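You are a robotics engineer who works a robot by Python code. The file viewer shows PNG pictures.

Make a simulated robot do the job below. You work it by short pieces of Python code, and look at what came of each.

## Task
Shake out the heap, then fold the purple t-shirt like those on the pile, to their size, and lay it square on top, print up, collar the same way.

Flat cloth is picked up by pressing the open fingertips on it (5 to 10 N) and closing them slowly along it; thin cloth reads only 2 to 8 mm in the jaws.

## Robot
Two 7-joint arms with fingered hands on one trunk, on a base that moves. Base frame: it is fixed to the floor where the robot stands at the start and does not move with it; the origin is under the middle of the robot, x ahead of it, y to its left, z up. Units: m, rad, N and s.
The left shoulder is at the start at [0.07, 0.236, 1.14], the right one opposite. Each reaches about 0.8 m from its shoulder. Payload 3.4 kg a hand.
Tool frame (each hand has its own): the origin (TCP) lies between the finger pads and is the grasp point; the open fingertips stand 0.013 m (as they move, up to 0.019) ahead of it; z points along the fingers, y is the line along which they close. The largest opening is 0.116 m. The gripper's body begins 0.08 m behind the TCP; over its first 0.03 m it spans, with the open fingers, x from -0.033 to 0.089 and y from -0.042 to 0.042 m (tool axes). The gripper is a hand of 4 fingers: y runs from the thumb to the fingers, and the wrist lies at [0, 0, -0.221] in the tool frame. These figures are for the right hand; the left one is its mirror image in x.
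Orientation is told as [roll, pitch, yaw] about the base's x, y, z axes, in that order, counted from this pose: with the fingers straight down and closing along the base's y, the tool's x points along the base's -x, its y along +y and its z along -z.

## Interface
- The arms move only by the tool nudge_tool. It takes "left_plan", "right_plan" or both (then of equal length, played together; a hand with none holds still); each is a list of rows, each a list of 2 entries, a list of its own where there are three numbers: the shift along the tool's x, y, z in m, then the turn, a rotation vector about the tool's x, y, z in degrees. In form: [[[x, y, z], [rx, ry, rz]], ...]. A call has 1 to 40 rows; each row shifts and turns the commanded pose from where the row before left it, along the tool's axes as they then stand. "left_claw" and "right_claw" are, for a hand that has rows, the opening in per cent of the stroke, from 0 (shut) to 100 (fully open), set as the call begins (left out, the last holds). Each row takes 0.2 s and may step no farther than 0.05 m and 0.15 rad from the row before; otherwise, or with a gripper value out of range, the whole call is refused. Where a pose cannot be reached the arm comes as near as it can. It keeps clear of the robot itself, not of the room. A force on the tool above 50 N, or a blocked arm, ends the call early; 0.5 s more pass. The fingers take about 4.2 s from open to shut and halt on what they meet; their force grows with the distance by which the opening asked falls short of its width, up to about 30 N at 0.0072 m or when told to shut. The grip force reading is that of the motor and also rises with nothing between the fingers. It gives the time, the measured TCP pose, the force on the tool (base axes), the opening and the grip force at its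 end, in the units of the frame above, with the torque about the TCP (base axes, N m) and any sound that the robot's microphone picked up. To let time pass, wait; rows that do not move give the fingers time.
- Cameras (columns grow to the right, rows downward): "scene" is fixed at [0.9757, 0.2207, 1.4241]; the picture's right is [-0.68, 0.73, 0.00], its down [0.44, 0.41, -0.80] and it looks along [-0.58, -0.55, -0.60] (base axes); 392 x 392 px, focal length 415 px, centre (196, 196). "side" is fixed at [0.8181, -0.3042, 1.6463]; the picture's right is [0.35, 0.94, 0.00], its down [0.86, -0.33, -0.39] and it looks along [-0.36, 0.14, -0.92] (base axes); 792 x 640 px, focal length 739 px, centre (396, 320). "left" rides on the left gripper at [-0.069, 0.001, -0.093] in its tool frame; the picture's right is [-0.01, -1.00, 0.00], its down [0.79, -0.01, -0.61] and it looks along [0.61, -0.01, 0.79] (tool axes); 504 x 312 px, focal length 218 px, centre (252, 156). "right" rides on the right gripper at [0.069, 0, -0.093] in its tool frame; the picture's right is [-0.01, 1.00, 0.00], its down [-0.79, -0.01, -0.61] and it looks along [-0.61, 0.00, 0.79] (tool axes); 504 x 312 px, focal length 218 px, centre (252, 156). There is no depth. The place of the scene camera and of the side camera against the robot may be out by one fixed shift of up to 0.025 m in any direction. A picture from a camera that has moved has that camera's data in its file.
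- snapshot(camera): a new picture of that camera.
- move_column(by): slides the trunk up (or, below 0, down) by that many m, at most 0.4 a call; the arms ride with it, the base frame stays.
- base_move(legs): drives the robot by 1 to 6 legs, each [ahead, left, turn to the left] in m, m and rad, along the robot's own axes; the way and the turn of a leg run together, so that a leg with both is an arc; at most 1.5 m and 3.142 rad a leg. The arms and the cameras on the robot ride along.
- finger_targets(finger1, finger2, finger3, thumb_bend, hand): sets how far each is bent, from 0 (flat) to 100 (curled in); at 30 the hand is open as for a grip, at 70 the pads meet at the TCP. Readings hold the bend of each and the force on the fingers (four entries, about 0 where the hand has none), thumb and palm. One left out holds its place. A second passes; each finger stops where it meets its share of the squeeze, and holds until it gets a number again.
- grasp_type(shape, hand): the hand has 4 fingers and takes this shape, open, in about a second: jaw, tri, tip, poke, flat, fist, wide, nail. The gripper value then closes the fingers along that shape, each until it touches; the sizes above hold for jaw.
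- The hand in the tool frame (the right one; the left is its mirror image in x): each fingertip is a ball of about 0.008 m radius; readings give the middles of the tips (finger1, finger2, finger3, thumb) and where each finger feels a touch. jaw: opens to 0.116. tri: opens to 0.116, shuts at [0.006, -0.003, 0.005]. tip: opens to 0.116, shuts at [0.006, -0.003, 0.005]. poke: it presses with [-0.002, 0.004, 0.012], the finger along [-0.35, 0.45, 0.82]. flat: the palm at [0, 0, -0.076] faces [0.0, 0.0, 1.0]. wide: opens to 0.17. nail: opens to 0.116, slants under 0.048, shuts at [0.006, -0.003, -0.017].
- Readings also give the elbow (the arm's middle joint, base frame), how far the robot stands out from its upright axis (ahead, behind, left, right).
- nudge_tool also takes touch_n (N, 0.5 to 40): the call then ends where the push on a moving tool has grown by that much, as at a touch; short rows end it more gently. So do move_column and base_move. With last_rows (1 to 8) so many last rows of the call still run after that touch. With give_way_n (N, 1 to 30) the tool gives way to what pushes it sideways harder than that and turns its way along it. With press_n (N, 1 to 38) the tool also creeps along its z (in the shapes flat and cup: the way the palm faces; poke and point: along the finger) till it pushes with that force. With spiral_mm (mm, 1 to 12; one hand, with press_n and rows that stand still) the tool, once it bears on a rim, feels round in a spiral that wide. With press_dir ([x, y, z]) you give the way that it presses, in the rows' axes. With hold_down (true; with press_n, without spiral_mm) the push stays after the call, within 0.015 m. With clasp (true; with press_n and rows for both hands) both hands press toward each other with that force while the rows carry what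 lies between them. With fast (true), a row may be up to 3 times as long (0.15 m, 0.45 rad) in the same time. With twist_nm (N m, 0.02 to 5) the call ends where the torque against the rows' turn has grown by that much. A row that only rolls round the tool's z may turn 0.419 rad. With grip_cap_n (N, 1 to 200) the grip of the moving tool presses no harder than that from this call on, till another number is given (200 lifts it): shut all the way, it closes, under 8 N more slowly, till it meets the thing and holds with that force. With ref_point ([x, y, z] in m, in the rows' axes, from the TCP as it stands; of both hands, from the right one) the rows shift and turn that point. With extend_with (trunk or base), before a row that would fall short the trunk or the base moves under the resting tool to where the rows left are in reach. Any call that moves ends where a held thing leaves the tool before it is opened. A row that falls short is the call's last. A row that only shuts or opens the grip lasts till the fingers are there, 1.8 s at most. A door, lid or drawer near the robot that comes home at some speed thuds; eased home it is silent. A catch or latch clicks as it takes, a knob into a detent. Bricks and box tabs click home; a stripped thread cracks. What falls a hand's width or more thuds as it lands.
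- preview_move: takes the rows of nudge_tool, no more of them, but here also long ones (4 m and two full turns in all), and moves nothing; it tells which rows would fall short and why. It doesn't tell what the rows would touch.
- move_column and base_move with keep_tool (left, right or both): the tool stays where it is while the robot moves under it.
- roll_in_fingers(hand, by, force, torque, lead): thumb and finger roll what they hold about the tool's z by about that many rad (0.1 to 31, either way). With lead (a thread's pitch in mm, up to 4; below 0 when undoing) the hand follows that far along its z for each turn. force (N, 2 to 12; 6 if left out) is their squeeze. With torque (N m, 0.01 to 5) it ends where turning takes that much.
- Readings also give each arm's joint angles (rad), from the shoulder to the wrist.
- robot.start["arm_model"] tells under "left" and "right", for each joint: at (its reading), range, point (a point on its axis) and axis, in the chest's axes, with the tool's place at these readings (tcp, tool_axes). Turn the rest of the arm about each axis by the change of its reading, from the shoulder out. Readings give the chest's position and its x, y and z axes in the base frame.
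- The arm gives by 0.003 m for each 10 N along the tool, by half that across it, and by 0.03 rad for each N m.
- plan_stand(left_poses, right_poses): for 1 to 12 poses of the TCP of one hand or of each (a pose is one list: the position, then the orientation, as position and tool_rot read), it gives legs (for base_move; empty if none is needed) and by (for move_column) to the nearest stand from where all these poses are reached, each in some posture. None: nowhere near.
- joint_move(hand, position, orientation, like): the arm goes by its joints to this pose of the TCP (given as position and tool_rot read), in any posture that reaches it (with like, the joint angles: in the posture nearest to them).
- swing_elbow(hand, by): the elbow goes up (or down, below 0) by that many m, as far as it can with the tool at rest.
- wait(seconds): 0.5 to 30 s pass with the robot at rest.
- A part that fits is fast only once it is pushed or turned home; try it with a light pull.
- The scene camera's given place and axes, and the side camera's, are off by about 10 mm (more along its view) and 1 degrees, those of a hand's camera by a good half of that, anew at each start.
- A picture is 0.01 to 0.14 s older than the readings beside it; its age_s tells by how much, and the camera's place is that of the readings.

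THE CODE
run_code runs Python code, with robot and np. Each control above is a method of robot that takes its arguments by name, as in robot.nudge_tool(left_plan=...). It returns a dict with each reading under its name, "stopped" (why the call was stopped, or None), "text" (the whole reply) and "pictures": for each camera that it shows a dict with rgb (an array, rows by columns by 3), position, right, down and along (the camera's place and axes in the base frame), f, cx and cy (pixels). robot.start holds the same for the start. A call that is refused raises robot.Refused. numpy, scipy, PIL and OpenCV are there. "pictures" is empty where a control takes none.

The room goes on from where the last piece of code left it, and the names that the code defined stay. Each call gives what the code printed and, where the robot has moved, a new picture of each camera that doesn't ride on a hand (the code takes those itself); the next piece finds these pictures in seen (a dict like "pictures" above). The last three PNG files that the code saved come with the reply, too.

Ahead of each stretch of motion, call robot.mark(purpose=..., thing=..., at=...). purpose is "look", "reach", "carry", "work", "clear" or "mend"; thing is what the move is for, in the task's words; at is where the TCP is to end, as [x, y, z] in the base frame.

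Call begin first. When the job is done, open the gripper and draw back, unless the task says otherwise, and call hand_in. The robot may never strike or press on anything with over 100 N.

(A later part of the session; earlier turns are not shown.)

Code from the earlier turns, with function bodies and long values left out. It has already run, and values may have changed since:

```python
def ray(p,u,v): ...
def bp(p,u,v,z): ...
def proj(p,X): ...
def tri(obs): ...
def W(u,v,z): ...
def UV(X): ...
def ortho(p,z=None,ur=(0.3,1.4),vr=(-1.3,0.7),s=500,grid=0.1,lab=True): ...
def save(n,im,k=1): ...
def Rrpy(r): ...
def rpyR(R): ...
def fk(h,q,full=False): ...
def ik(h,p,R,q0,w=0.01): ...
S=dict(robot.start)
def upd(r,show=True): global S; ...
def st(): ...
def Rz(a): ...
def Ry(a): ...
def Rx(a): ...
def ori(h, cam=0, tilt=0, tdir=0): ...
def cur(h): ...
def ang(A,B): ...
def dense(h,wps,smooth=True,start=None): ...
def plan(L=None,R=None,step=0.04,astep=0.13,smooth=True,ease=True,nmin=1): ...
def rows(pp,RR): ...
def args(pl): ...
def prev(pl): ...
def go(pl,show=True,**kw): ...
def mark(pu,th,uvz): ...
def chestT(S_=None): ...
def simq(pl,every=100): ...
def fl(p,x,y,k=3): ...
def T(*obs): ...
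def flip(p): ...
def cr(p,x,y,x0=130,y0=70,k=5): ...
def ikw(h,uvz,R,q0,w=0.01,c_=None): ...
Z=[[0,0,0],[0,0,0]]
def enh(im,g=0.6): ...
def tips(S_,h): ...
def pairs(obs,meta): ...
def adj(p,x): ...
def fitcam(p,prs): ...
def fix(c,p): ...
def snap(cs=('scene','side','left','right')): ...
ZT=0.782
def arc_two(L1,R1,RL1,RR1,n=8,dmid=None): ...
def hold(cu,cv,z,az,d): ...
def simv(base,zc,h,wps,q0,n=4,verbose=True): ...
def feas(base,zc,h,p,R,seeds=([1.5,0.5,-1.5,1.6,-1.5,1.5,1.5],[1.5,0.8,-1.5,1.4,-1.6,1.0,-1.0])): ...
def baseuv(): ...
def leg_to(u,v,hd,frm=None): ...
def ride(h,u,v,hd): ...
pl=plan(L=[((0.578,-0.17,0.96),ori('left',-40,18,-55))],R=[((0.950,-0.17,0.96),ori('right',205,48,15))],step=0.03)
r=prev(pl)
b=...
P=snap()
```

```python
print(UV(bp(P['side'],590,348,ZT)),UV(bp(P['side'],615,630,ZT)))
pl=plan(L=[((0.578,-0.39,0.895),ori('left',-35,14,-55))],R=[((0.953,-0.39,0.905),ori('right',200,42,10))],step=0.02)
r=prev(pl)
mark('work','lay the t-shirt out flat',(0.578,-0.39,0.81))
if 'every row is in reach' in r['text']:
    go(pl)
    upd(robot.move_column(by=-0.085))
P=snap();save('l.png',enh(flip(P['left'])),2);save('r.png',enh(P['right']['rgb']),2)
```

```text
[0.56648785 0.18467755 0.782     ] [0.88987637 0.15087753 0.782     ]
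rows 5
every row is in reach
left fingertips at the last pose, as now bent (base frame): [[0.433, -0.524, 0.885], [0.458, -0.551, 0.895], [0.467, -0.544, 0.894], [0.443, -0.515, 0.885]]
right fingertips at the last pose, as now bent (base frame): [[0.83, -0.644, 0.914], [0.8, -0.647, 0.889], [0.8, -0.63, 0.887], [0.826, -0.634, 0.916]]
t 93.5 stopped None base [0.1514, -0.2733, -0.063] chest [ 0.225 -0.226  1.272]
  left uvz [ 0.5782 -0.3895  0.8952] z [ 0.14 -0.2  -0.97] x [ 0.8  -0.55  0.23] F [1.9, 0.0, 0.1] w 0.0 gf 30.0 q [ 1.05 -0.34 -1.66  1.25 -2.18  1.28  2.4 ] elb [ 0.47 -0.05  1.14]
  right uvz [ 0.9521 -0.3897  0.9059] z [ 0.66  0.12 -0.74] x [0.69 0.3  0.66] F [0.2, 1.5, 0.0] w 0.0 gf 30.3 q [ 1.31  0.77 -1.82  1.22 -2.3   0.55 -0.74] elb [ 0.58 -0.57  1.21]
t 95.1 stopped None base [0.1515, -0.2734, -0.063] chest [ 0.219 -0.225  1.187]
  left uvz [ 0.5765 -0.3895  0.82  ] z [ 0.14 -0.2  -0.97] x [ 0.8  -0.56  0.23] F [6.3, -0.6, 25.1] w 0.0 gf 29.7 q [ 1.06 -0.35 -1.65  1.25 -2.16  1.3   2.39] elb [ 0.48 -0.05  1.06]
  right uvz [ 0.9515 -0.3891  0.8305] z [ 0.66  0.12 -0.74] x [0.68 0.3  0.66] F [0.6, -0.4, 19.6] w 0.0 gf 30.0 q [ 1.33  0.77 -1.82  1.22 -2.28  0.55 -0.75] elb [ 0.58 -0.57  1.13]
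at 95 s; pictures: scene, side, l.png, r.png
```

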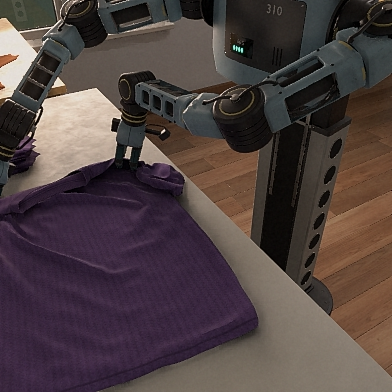

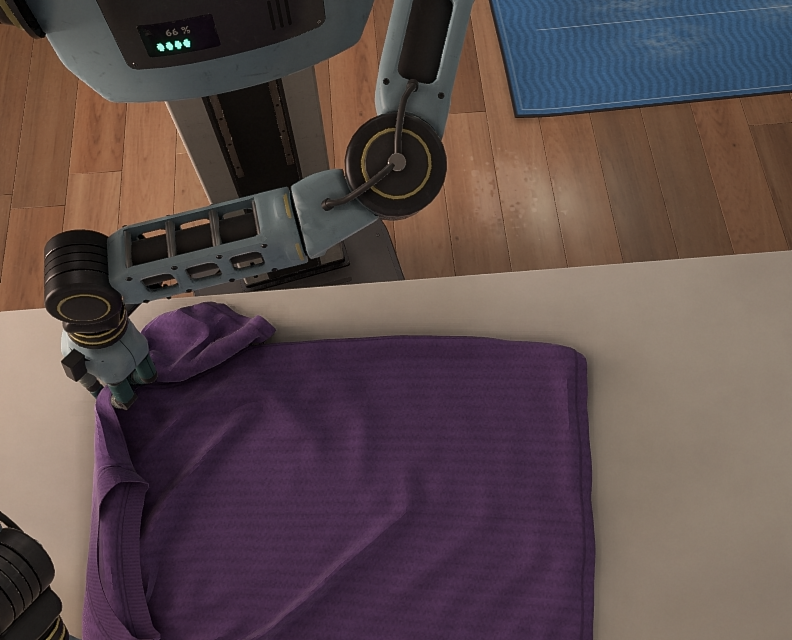

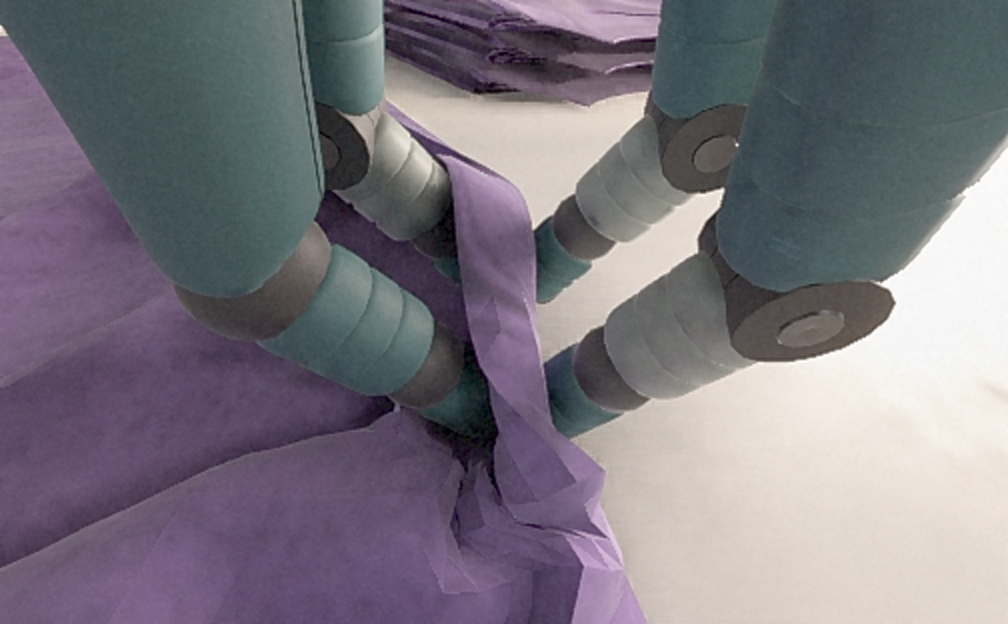

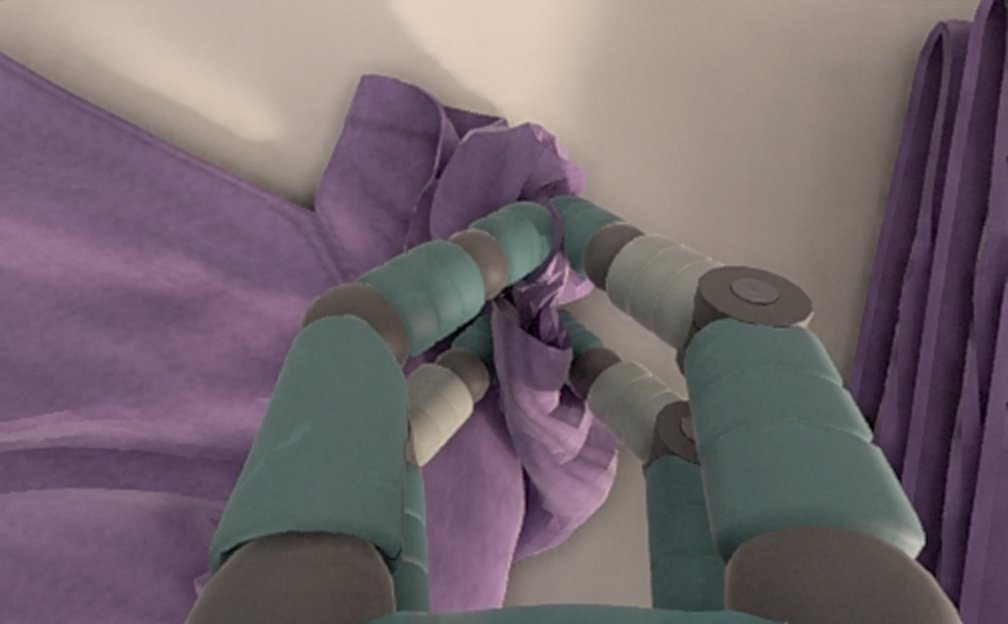

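```python
ZT=0.80
mark('work','lay the t-shirt out flat',(0.578,-0.415,0.83))
upd(robot.move_column(by=0.02))
b=baseuv()
upd(robot.base_move(legs=[leg_to(b[0],b[1]-0.027,b[2])]));print(baseuv())
mark('clear','the t-shirt',(0.578,-0.415,0.83))
upd(robot.nudge_tool(left_plan=[Z],right_plan=[Z],left_claw=35,right_claw=40))
P=snap();save('l.png',enh(flip(P['left'])),2);save('r.png',enh(P['right']['rgb']),2)
```

```text
t 96.4 stopped None base [0.1514, -0.2733, -0.063] chest [ 0.225 -0.227  1.206]
  left uvz [ 0.5774 -0.39    0.8302] z [ 0.14 -0.2  -0.97] x [ 0.8  -0.55  0.23] F [1.6, -0.4, -0.6] w 0.0 gf 29.9 q [ 1.05 -0.34 -1.67  1.25 -2.17  1.28  2.4 ] elb [ 0.47 -0.05  1.08]
  right uvz [ 0.9525 -0.3905  0.8409] z [ 0.66  0.12 -0.74] x [0.69 0.3  0.66] F [-0.2, 0.6, 0.3] w 0.0 gf 30.5 q [ 1.32  0.77 -1.82  1.22 -2.29  0.55 -0.74] elb [ 0.58 -0.56  1.14]
t 98.2 stopped None base [0.1426, -0.3039, -0.066] chest [ 0.224 -0.253  1.206]
  left uvz [ 0.577  -0.4167  0.8301] z [ 0.14 -0.2  -0.97] x [ 0.8  -0.55  0.23] F [1.1, -0.5, 0.4] w 0.0 gf 29.8 q [ 1.05 -0.34 -1.67  1.25 -2.17  1.28  2.4 ] elb [ 0.47 -0.08  1.08]
  right uvz [ 0.9521 -0.4168  0.8411] z [ 0.66  0.12 -0.74] x [0.69 0.3  0.66] F [-0.1, 1.4, 0.5] w 0.0 gf 29.7 q [ 1.32  0.77 -1.82  1.22 -2.29  0.55 -0.74] elb [ 0.58 -0.59  1.14]
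[ 0.22039251 -0.25321357 12.11666564]
t 100.6 stopped None base [0.1425, -0.3039, -0.066] chest [ 0.224 -0.253  1.206]
  left uvz [ 0.5768 -0.4167  0.83  ] z [ 0.14 -0.2  -0.97] x [ 0.8  -0.55  0.23] F [0.5, 0.2, 0.4] w 0.018 gf 1.0 q [ 1.05 -0.34 -1.67  1.25 -2.17  1.28  2.4 ] elb [ 0.47 -0.08  1.08]
  right uvz [ 0.9526 -0.4158  0.8407] z [ 0.66  0.12 -0.74] x [0.69 0.3  0.66] F [0.6, 1.5, -0.1] w 0.0468 gf 0.1 q [ 1.31  0.77 -1.82  1.22 -2.3   0.55 -0.74] elb [ 0.58 -0.59  1.14]
at 101 s; pictures: scene, side, l.png, r.png
```

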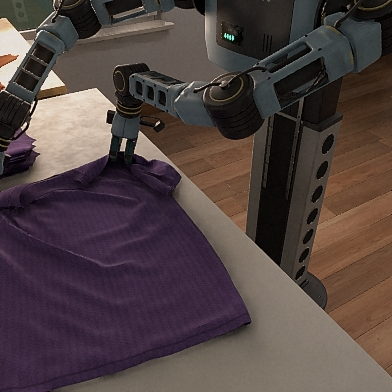

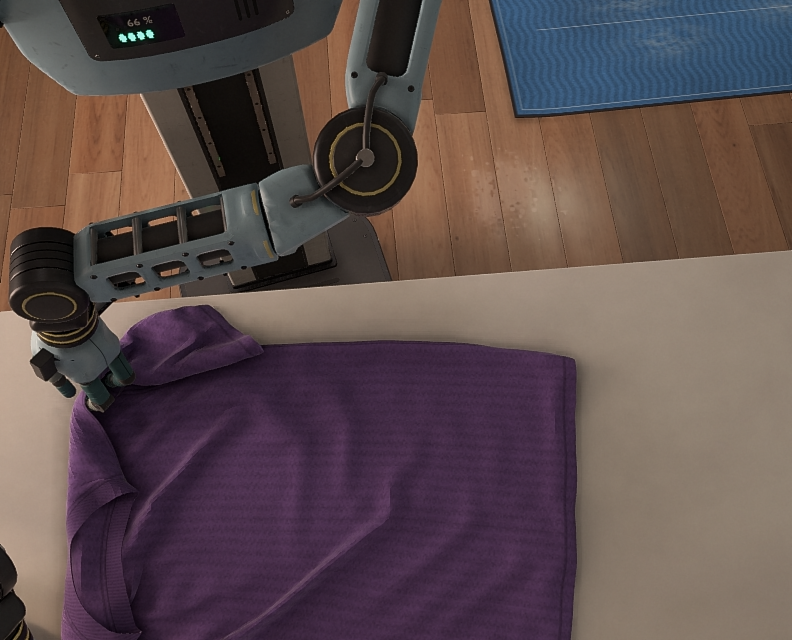

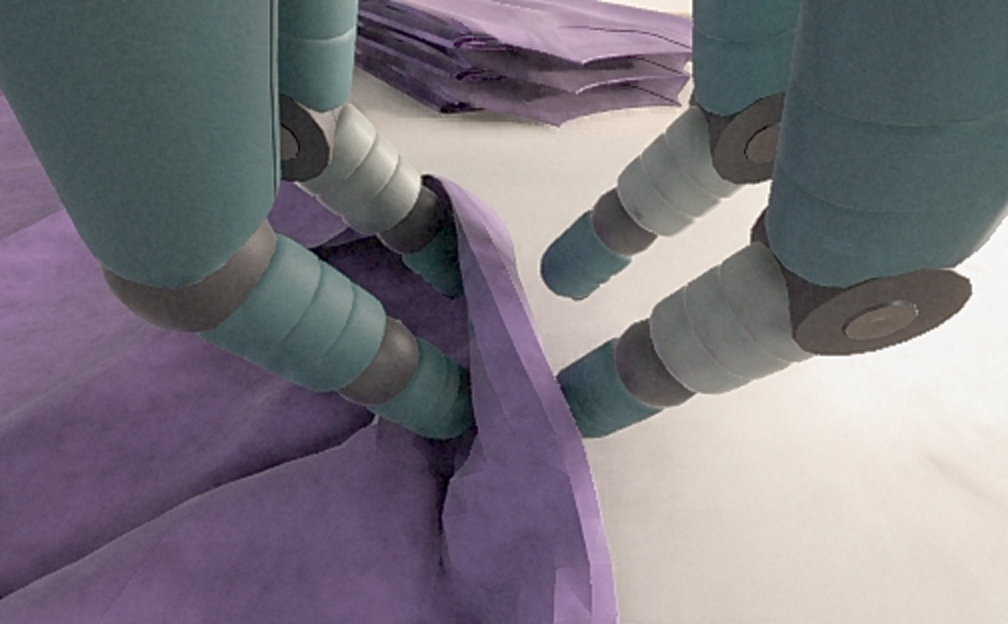

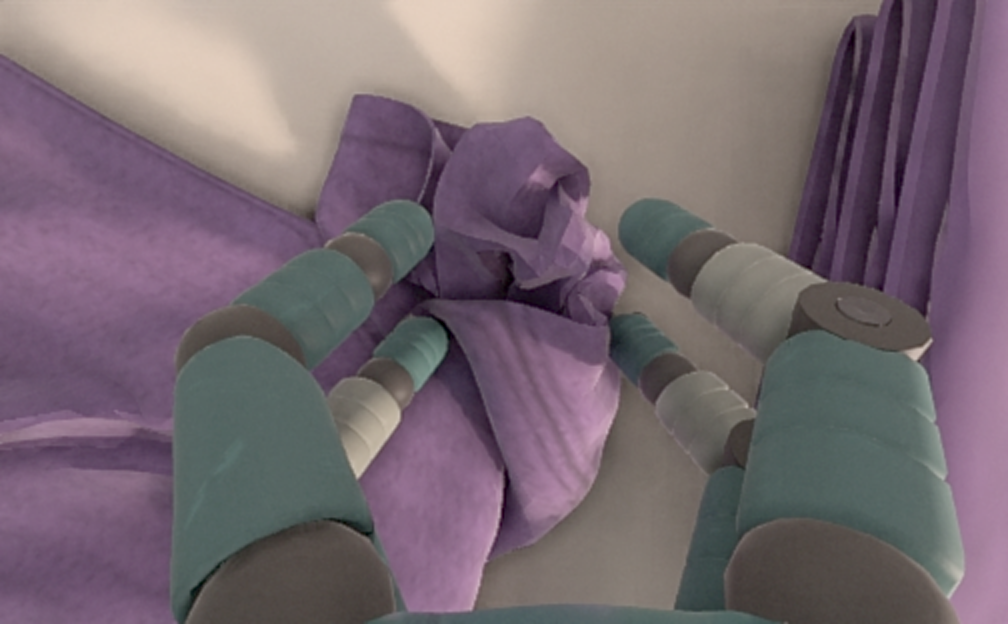

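```python
pl=plan(L=[((0.615,-0.445,0.836),ori('left',-50,28,-60)),((0.65,-0.485,0.85),ori('left',-55,36,-65)),((0.64,-0.47,0.93),ori('left',-55,32,-65))],
        R=[((0.945,-0.418,0.88),ori('right',200,42,10)),((0.93,-0.40,0.94),ori('right',195,42,8)),((0.90,-0.34,1.04),ori('right',185,45,5))],step=0.02)
r=prev(pl)
mark('clear','the t-shirt',(0.64,-0.47,0.93))
if 'every row is in reach' in r['text']:
    go(pl,left_claw=35,right_claw=100)
P=snap();save('l.png',enh(flip(P['left'])),2);save('r.png',enh(P['right']['rgb']),3)
```

```text
rows 12
left hand would fall short: row 5 (row 5: the arm would meet the robot's body; short by 0.019 m and 0.052 rad; another posture of the arm reaches the last pose; with extend_with the robot looks for a place from which the rows are in reach)
left fingertips at the last pose, as now bent (base frame): [[0.469, -0.618, 0.918], [0.48, -0.648, 0.938], [0.507, -0.64, 0.936], [0.497, -0.609, 0.915]]
right fingertips at the last pose, as now bent (base frame): [[0.783, -0.607, 1.051], [0.757, -0.603, 1.023], [0.768, -0.54, 1.024], [0.795, -0.546, 1.05]]
at 101 s; pictures: scene, side, l.png, r.png
```

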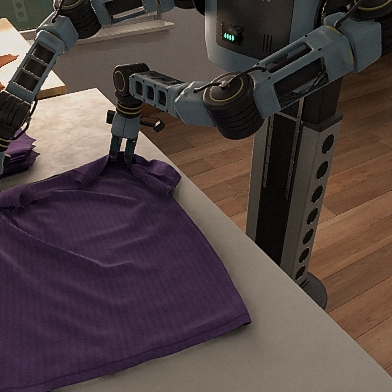

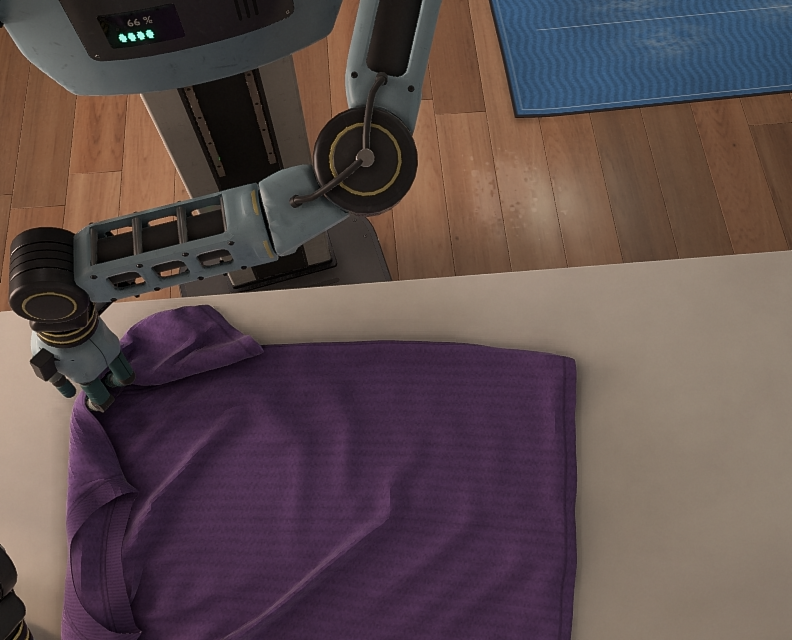

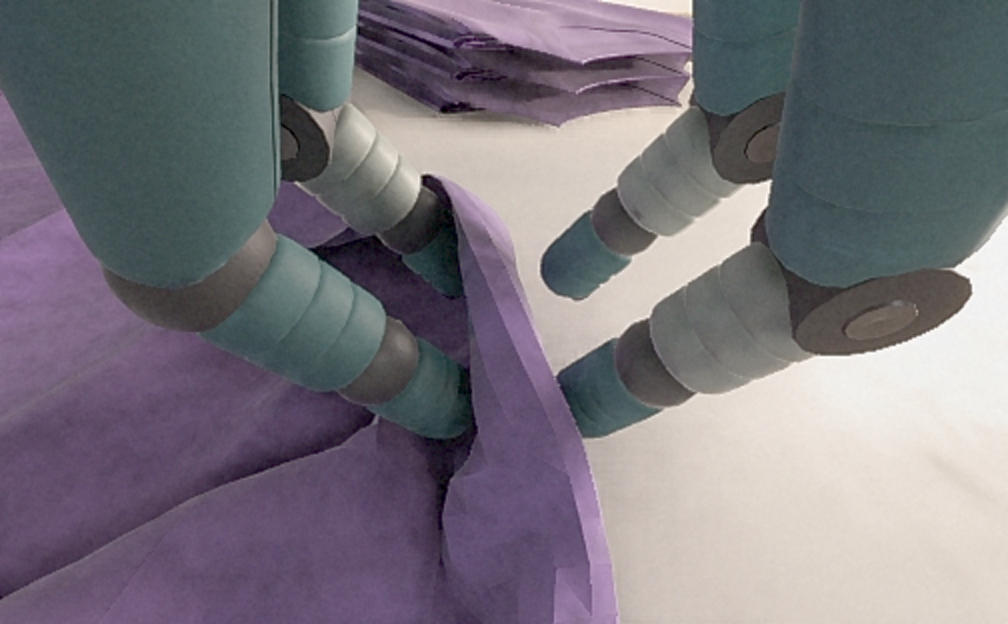

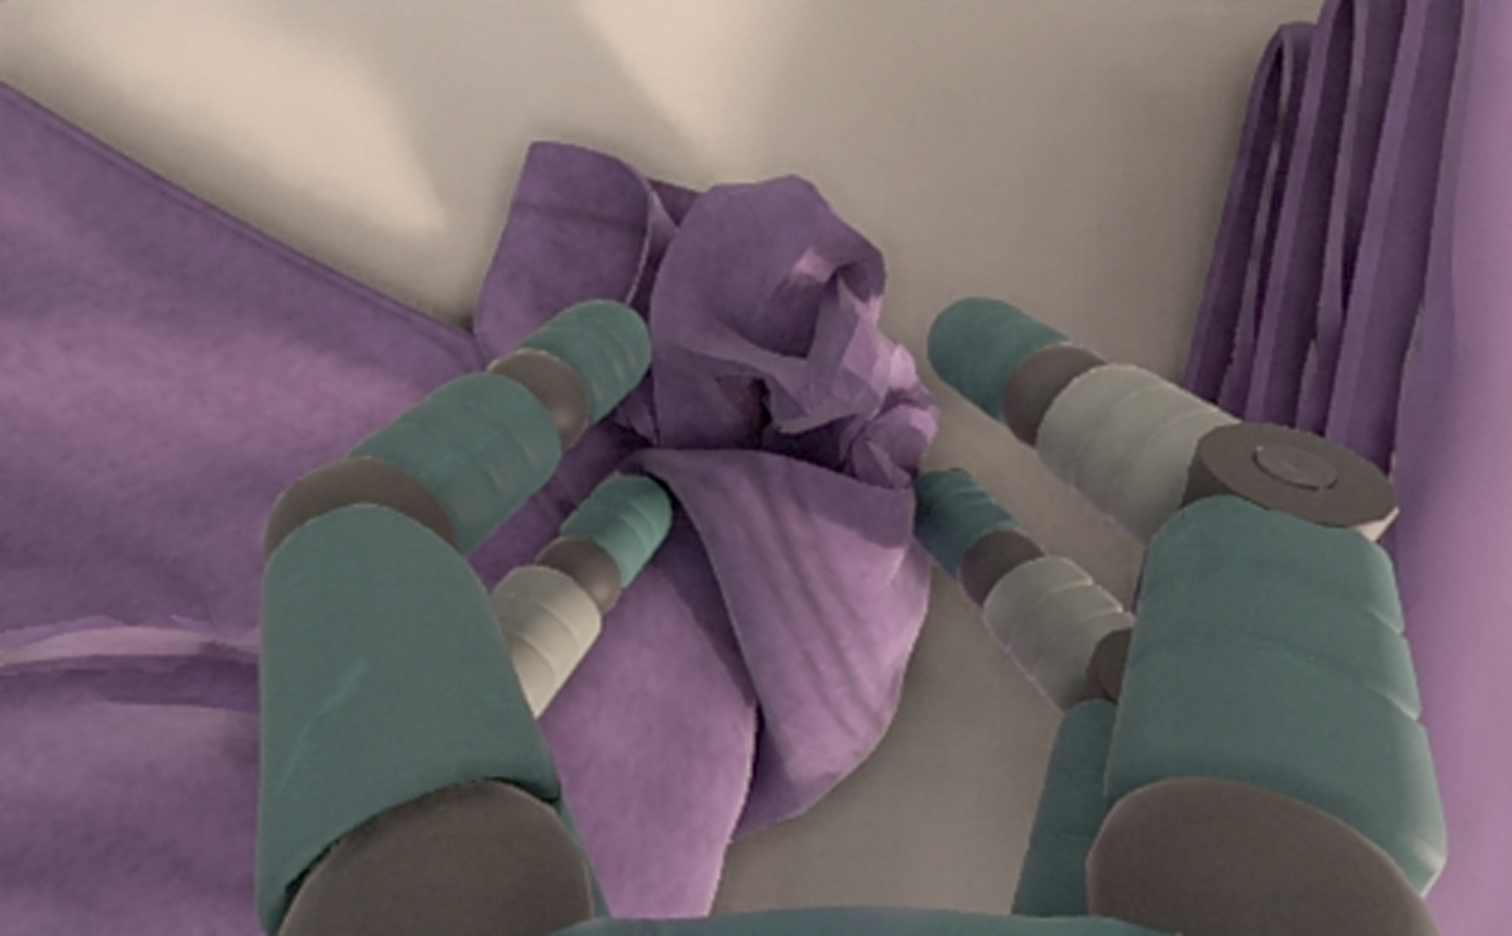

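```python
Rw=[((0.945,-0.414,0.88),ori('right',200,42,10)),((0.93,-0.39,0.94),ori('right',195,42,8)),((0.90,-0.34,1.04),ori('right',185,45,5))]
for Lw in ([((0.615,-0.445,0.84),ori('left',-50,28,-62)),((0.645,-0.478,0.862),ori('left',-58,36,-68)),((0.64,-0.47,0.94),ori('left',-58,32,-68))],
           [((0.615,-0.44,0.84),ori('left',-50,26,-70)),((0.65,-0.47,0.865),ori('left',-60,33,-78)),((0.645,-0.465,0.94),ori('left',-60,30,-75))],
           [((0.61,-0.44,0.842),ori('left',-45,24,-65)),((0.635,-0.465,0.87),ori('left',-50,30,-70)),((0.63,-0.46,0.94),ori('left',-55,28,-70))]):
    pl=plan(L=Lw,R=Rw,step=0.02);r=prev(pl)
    if 'every row is in reach' in r['text']:
        mark('clear','the t-shirt',Lw[-1][0])
        go(pl,left_claw=35);break
P=snap();save('l.png',enh(flip(P['left'])),2);save('r.png',enh(P['right']['rgb']),3)
```

```text
rows 12
every row is in reach
left fingertips at the last pose, as now bent (base frame): [[0.469, -0.617, 0.928], [0.479, -0.648, 0.948], [0.506, -0.641, 0.946], [0.498, -0.609, 0.926]]
right fingertips at the last pose, as now bent (base frame): [[0.783, -0.607, 1.051], [0.757, -0.603, 1.023], [0.768, -0.54, 1.024], [0.795, -0.546, 1.05]]
t 104.3 stopped None base [0.1425, -0.3039, -0.066] chest [ 0.224 -0.253  1.206]
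  left uvz [ 0.6405 -0.4691  0.9401] z [ 0.2  -0.49 -0.85] x [ 0.48 -0.71  0.52] F [0.8, -0.8, -1.0] w 0.0406 gf 0.1 q [ 1.27 -0.33 -1.55  1.22 -1.98  1.04  1.93] elb [ 0.5  -0.07  1.13]
  right uvz [ 0.8998 -0.3403  1.0402] z [ 0.71  0.06 -0.71] x [0.7  0.06 0.71] F [0.6, 1.0, -0.5] w 0.0468 gf 0.1 q [ 1.63  0.85 -1.66  1.73 -2.26  1.14 -0.38] elb [ 0.57 -0.61  1.22]
at 104 s; pictures: scene, side, l.png, r.png
```

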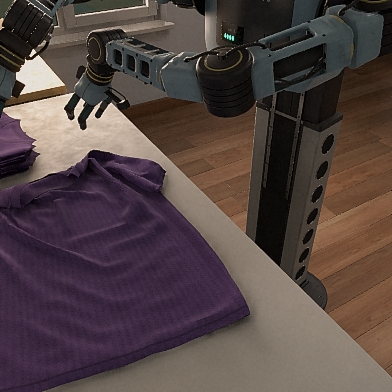

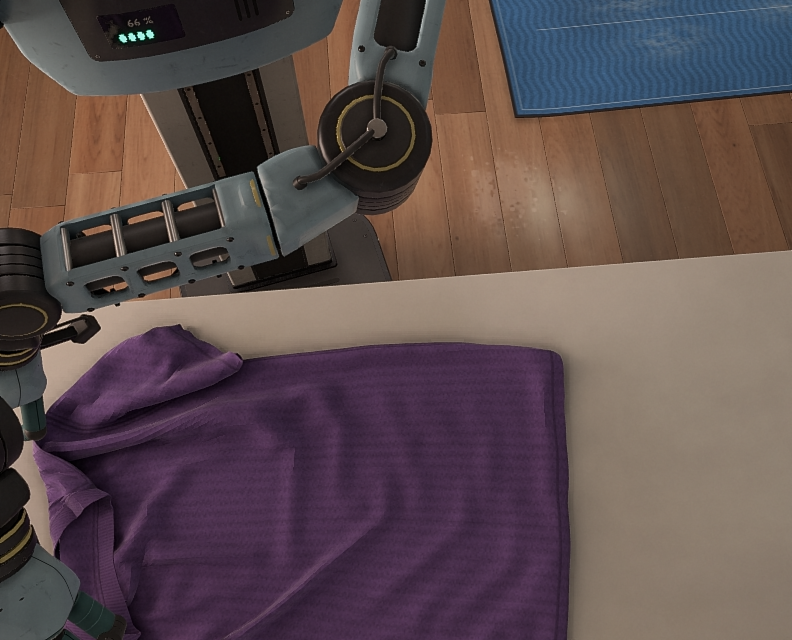

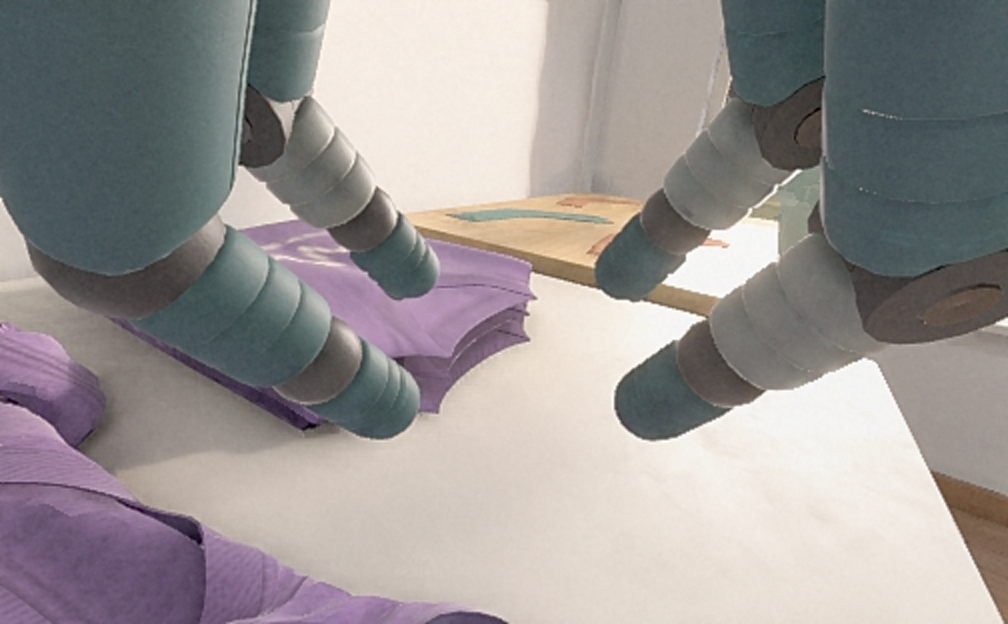

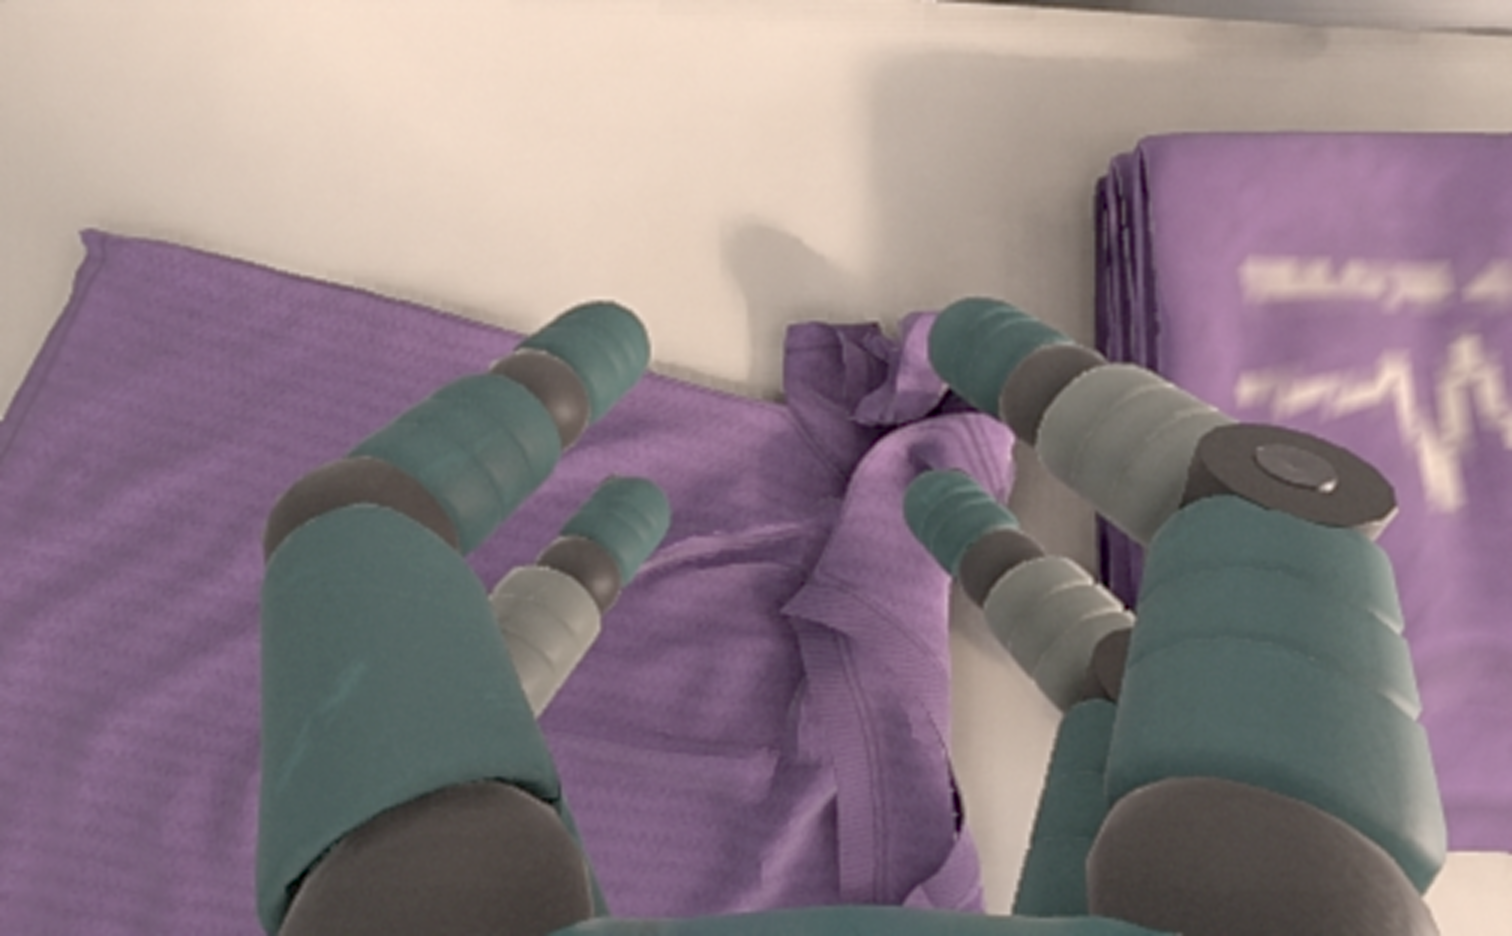

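```python
kw=dict(z=0.806,ur=(0.4,1.2),vr=(-0.62,0.48),s=1100,grid=0.05)
save('o1.png',enh(ortho(P['side'],**kw),0.7));save('o2.png',enh(ortho(P['right'],**kw),0.8));save('o3.png',enh(ortho(P['scene'],**kw),0.6))
```

```text
at 104 s; pictures: o1.png, o2.png, o3.png
```

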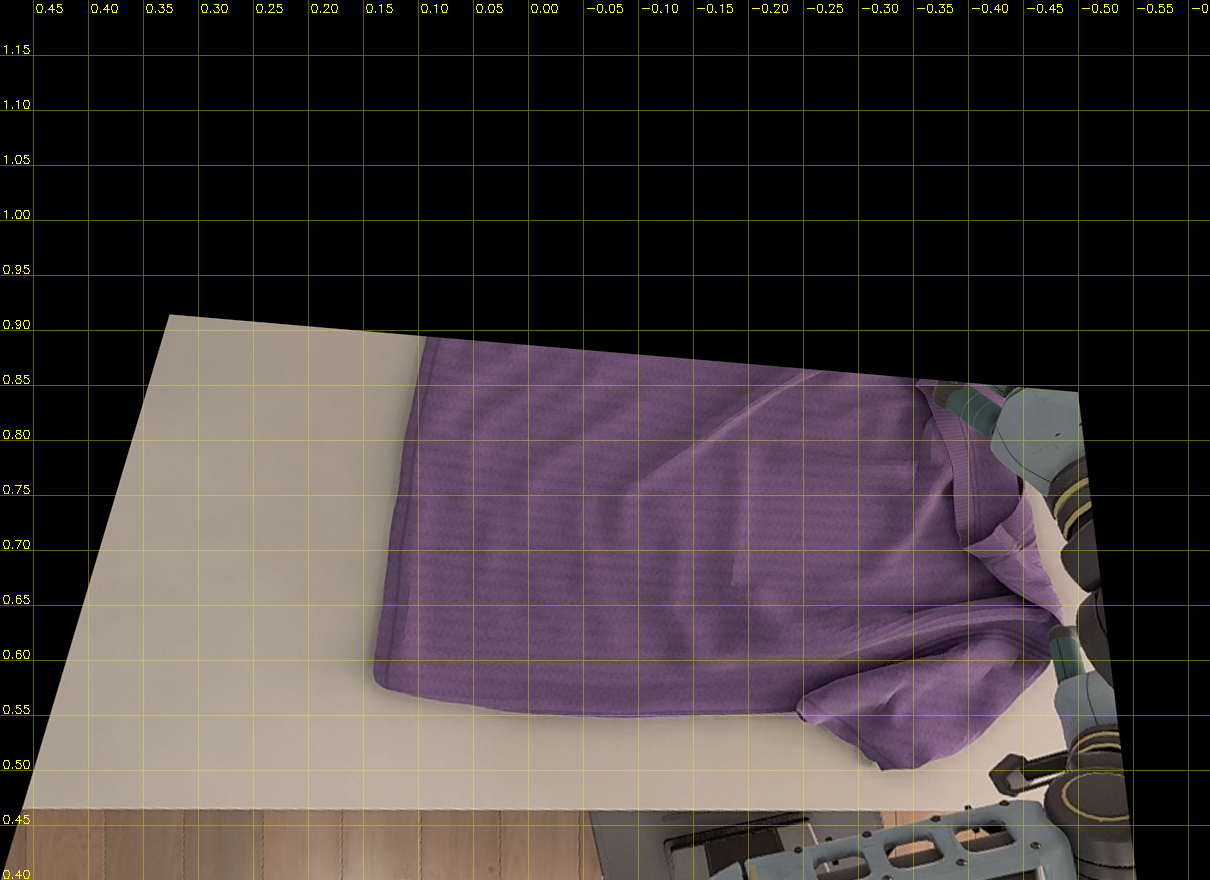

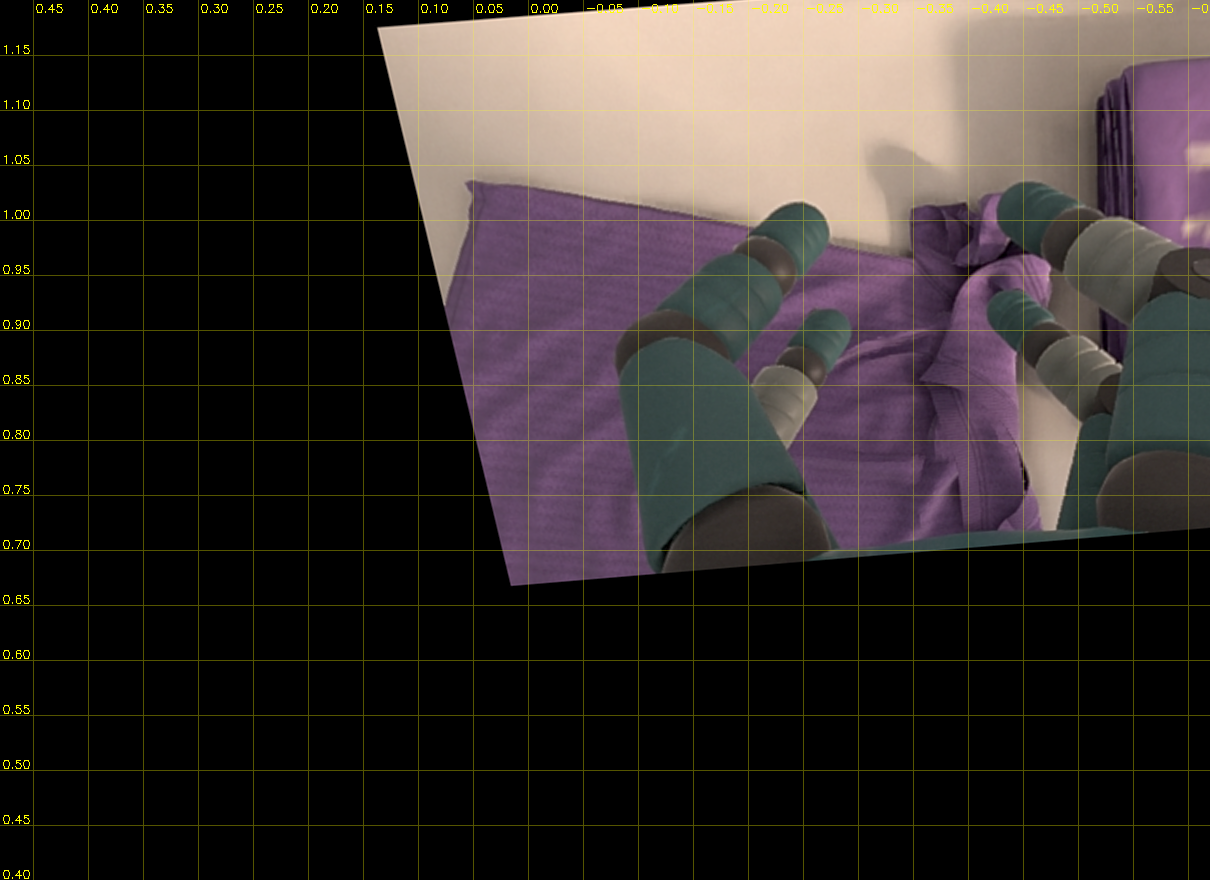

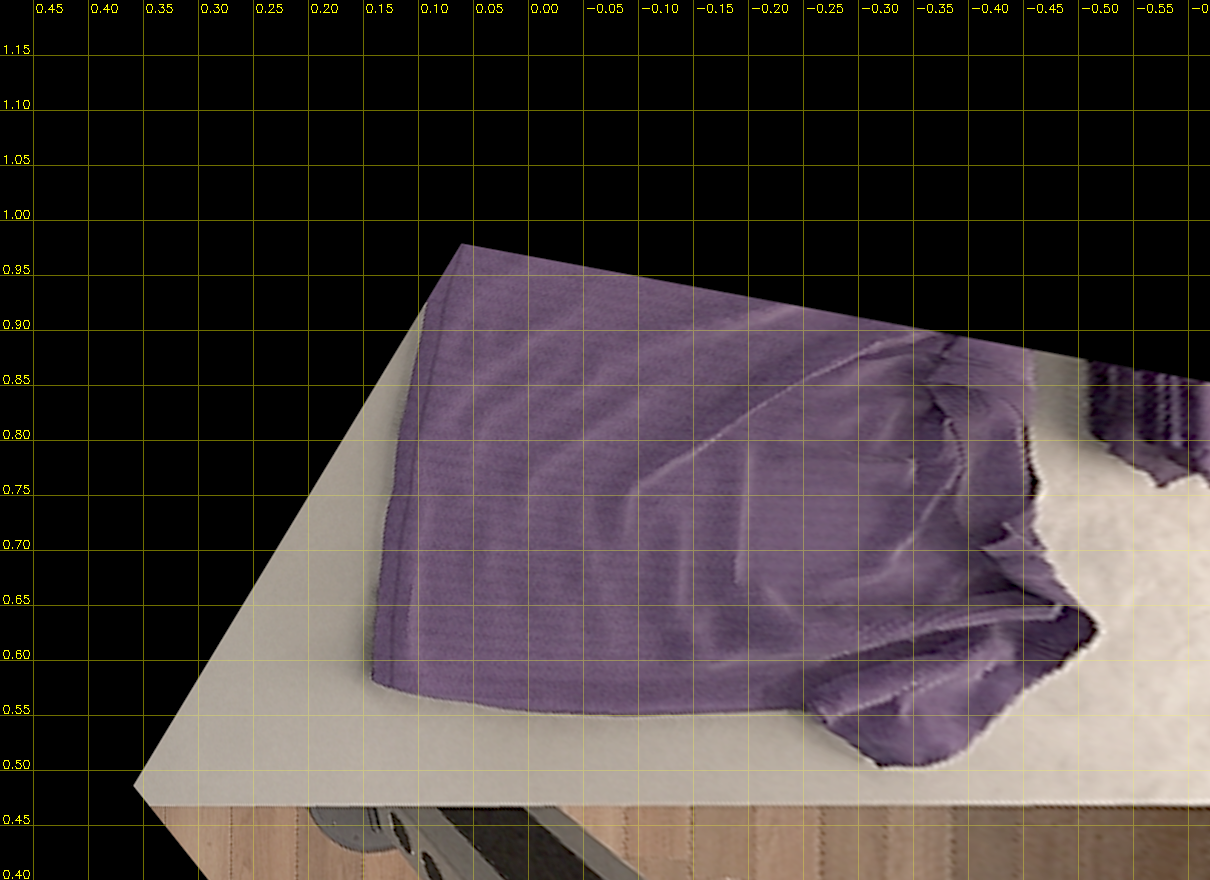

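```python
B1=(0.285,0.12,12)
RLn=ori('left',-80,0,0);RRf=ori('right',190,42,10)
wl=[ride('left',*B1),((0.60,0.11,0.88),RLn),((0.60,0.11,0.82),RLn),((0.565,0.245,0.82),RLn)]
wr=[ride('right',*B1),((1.01,0.035,0.9),RRf),((1.02,0.035,0.83),RRf),((1.0,0.25,0.83),ori('right',205,42,25))]
simv(B1,1.16,'left',wl,S['left_joint angles']);simv(B1,1.16,'right',wr,S['right_joint angles'])
```

```text
l [ 0.7  -0.1   0.94] q [ 1.33 -0.35 -1.46  1.22 -1.93  1.12  1.91] err 0.000 reach 0.506 wrist(ch) [ 0.35 -0.18 -0.03] elb z 1.11
   l [0.6  0.11 0.88] q [ 1.49  0.06 -1.69  1.83 -1.68  1.47  1.75] err 0.000 reach 0.397 wrist(ch) [ 0.31 -0.08 -0.06] elb z 1.14
   l [0.6  0.11 0.82] q [ 1.37  0.05 -1.78  1.77 -1.81  1.4   1.73] err 0.000 reach 0.411 wrist(ch) [ 0.31 -0.08 -0.12] elb z 1.10
   l [0.56 0.24 0.82] q [ 1.44  0.56 -1.88  2.2  -1.89  1.34  1.67] err 0.000 reach 0.313 wrist(ch) [ 0.3   0.06 -0.12] elb z 1.12
   r [0.96 0.03 1.04] q [ 1.69  0.84 -1.62  1.69 -2.17  1.19 -0.46] err 0.000 reach 0.426 wrist(ch) [ 0.49 -0.21  0.04] elb z 1.18
   r [1.01 0.04 0.9 ] q [ 1.45  0.7  -1.69  1.36 -2.23  0.85 -0.58] err 0.000 reach 0.486 wrist(ch) [ 0.54 -0.23 -0.1 ] elb z 1.13
   r [1.02 0.04 0.83] q [ 1.35  0.6  -1.77  1.17 -2.28  0.69 -0.53] err 0.000 reach 0.513 wrist(ch) [ 0.55 -0.23 -0.17] elb z 1.10
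   r [1.   0.25 0.83] q [ 1.3  -0.03 -1.69  0.57 -2.07  0.63 -0.9 ] err 0.000 reach 0.570 wrist(ch) [ 0.58 -0.05 -0.17] elb z 1.08
at 104 s; pictures: none, as the robot has not moved
```

```python
B1=(0.29,0.135,12)
mark('mend','the t-shirt\'s hem',(0.605,0.112,0.86))
upd(robot.base_move(legs=[leg_to(*B1)]),False);print(baseuv())
upd(robot.move_column(by=-0.05))
P=snap(['right','side']);save('o2.png',enh(ortho(P['right'],**kw),0.8))
pl=plan(L=[((0.63,0.05,0.90),ori('left',-72,12,-68)),((0.605,0.112,0.86),RLn)],R=[((0.99,0.04,0.93),ori('right',187,43,7)),((1.01,0.035,0.875),RRf)],step=0.035)
r=prev(pl)
if 'every row is in reach' in r['text']: go(pl,left_claw=8,right_claw=8)
P=snap();save('l.png',enh(flip(P['left'])),2);save('r.png',enh(P['right']['rgb']),2)
```

```text
[ 0.29147603  0.12949694 12.05936986]
t 108.1 stopped None base [0.3158, 0.0448, -0.067] chest [0.297 0.129 1.156]
  left uvz [ 0.7113 -0.0901  0.891 ] z [ 0.2  -0.49 -0.85] x [ 0.47 -0.71  0.52] F [0.5, -0.8, 0.3] w 0.0406 gf 0.2 q [ 1.27 -0.33 -1.55  1.23 -1.98  1.04  1.93] elb [0.57 0.31 1.08]
  right uvz [0.9723 0.0371 0.991 ] z [ 0.71  0.05 -0.71] x [0.7  0.06 0.71] F [1.0, 2.0, 0.3] w 0.0468 gf 0.1 q [ 1.63  0.85 -1.66  1.73 -2.26  1.14 -0.38] elb [ 0.65 -0.23  1.16]
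rows 7
every row is in reach
left fingertips at the last pose, as now bent (base frame): [[0.587, -0.037, 0.854], [0.583, -0.074, 0.854], [0.639, -0.08, 0.854], [0.644, -0.043, 0.855]]
right fingertips at the last pose, as now bent (base frame): [[0.995, -0.276, 0.884], [0.967, -0.274, 0.858], [0.973, -0.21, 0.859], [1.002, -0.214, 0.883]]
t 110.0 stopped None base [0.3158, 0.0448, -0.067] chest [0.296 0.129 1.156]
  left uvz [0.6056 0.112  0.859 ] z [-0. -0. -1.] x [ 0.17 -0.98  0.  ] F [1.0, -0.5, 0.0] w 0.0105 gf 0.1 q [ 1.4   0.05 -1.68  1.83 -1.76  1.5   1.77] elb [0.58 0.42 1.11]
  right uvz [1.0097 0.0348 0.8748] z [ 0.66  0.12 -0.74] x [0.73 0.13 0.67] F [0.9, 1.4, -0.2] w 0.0096 gf 0.1 q [ 1.42  0.74 -1.71  1.42 -2.3   0.84 -0.52] elb [ 0.66 -0.2   1.12]
at 110 s; pictures: scene, side, o2.png, l.png, r.png
```

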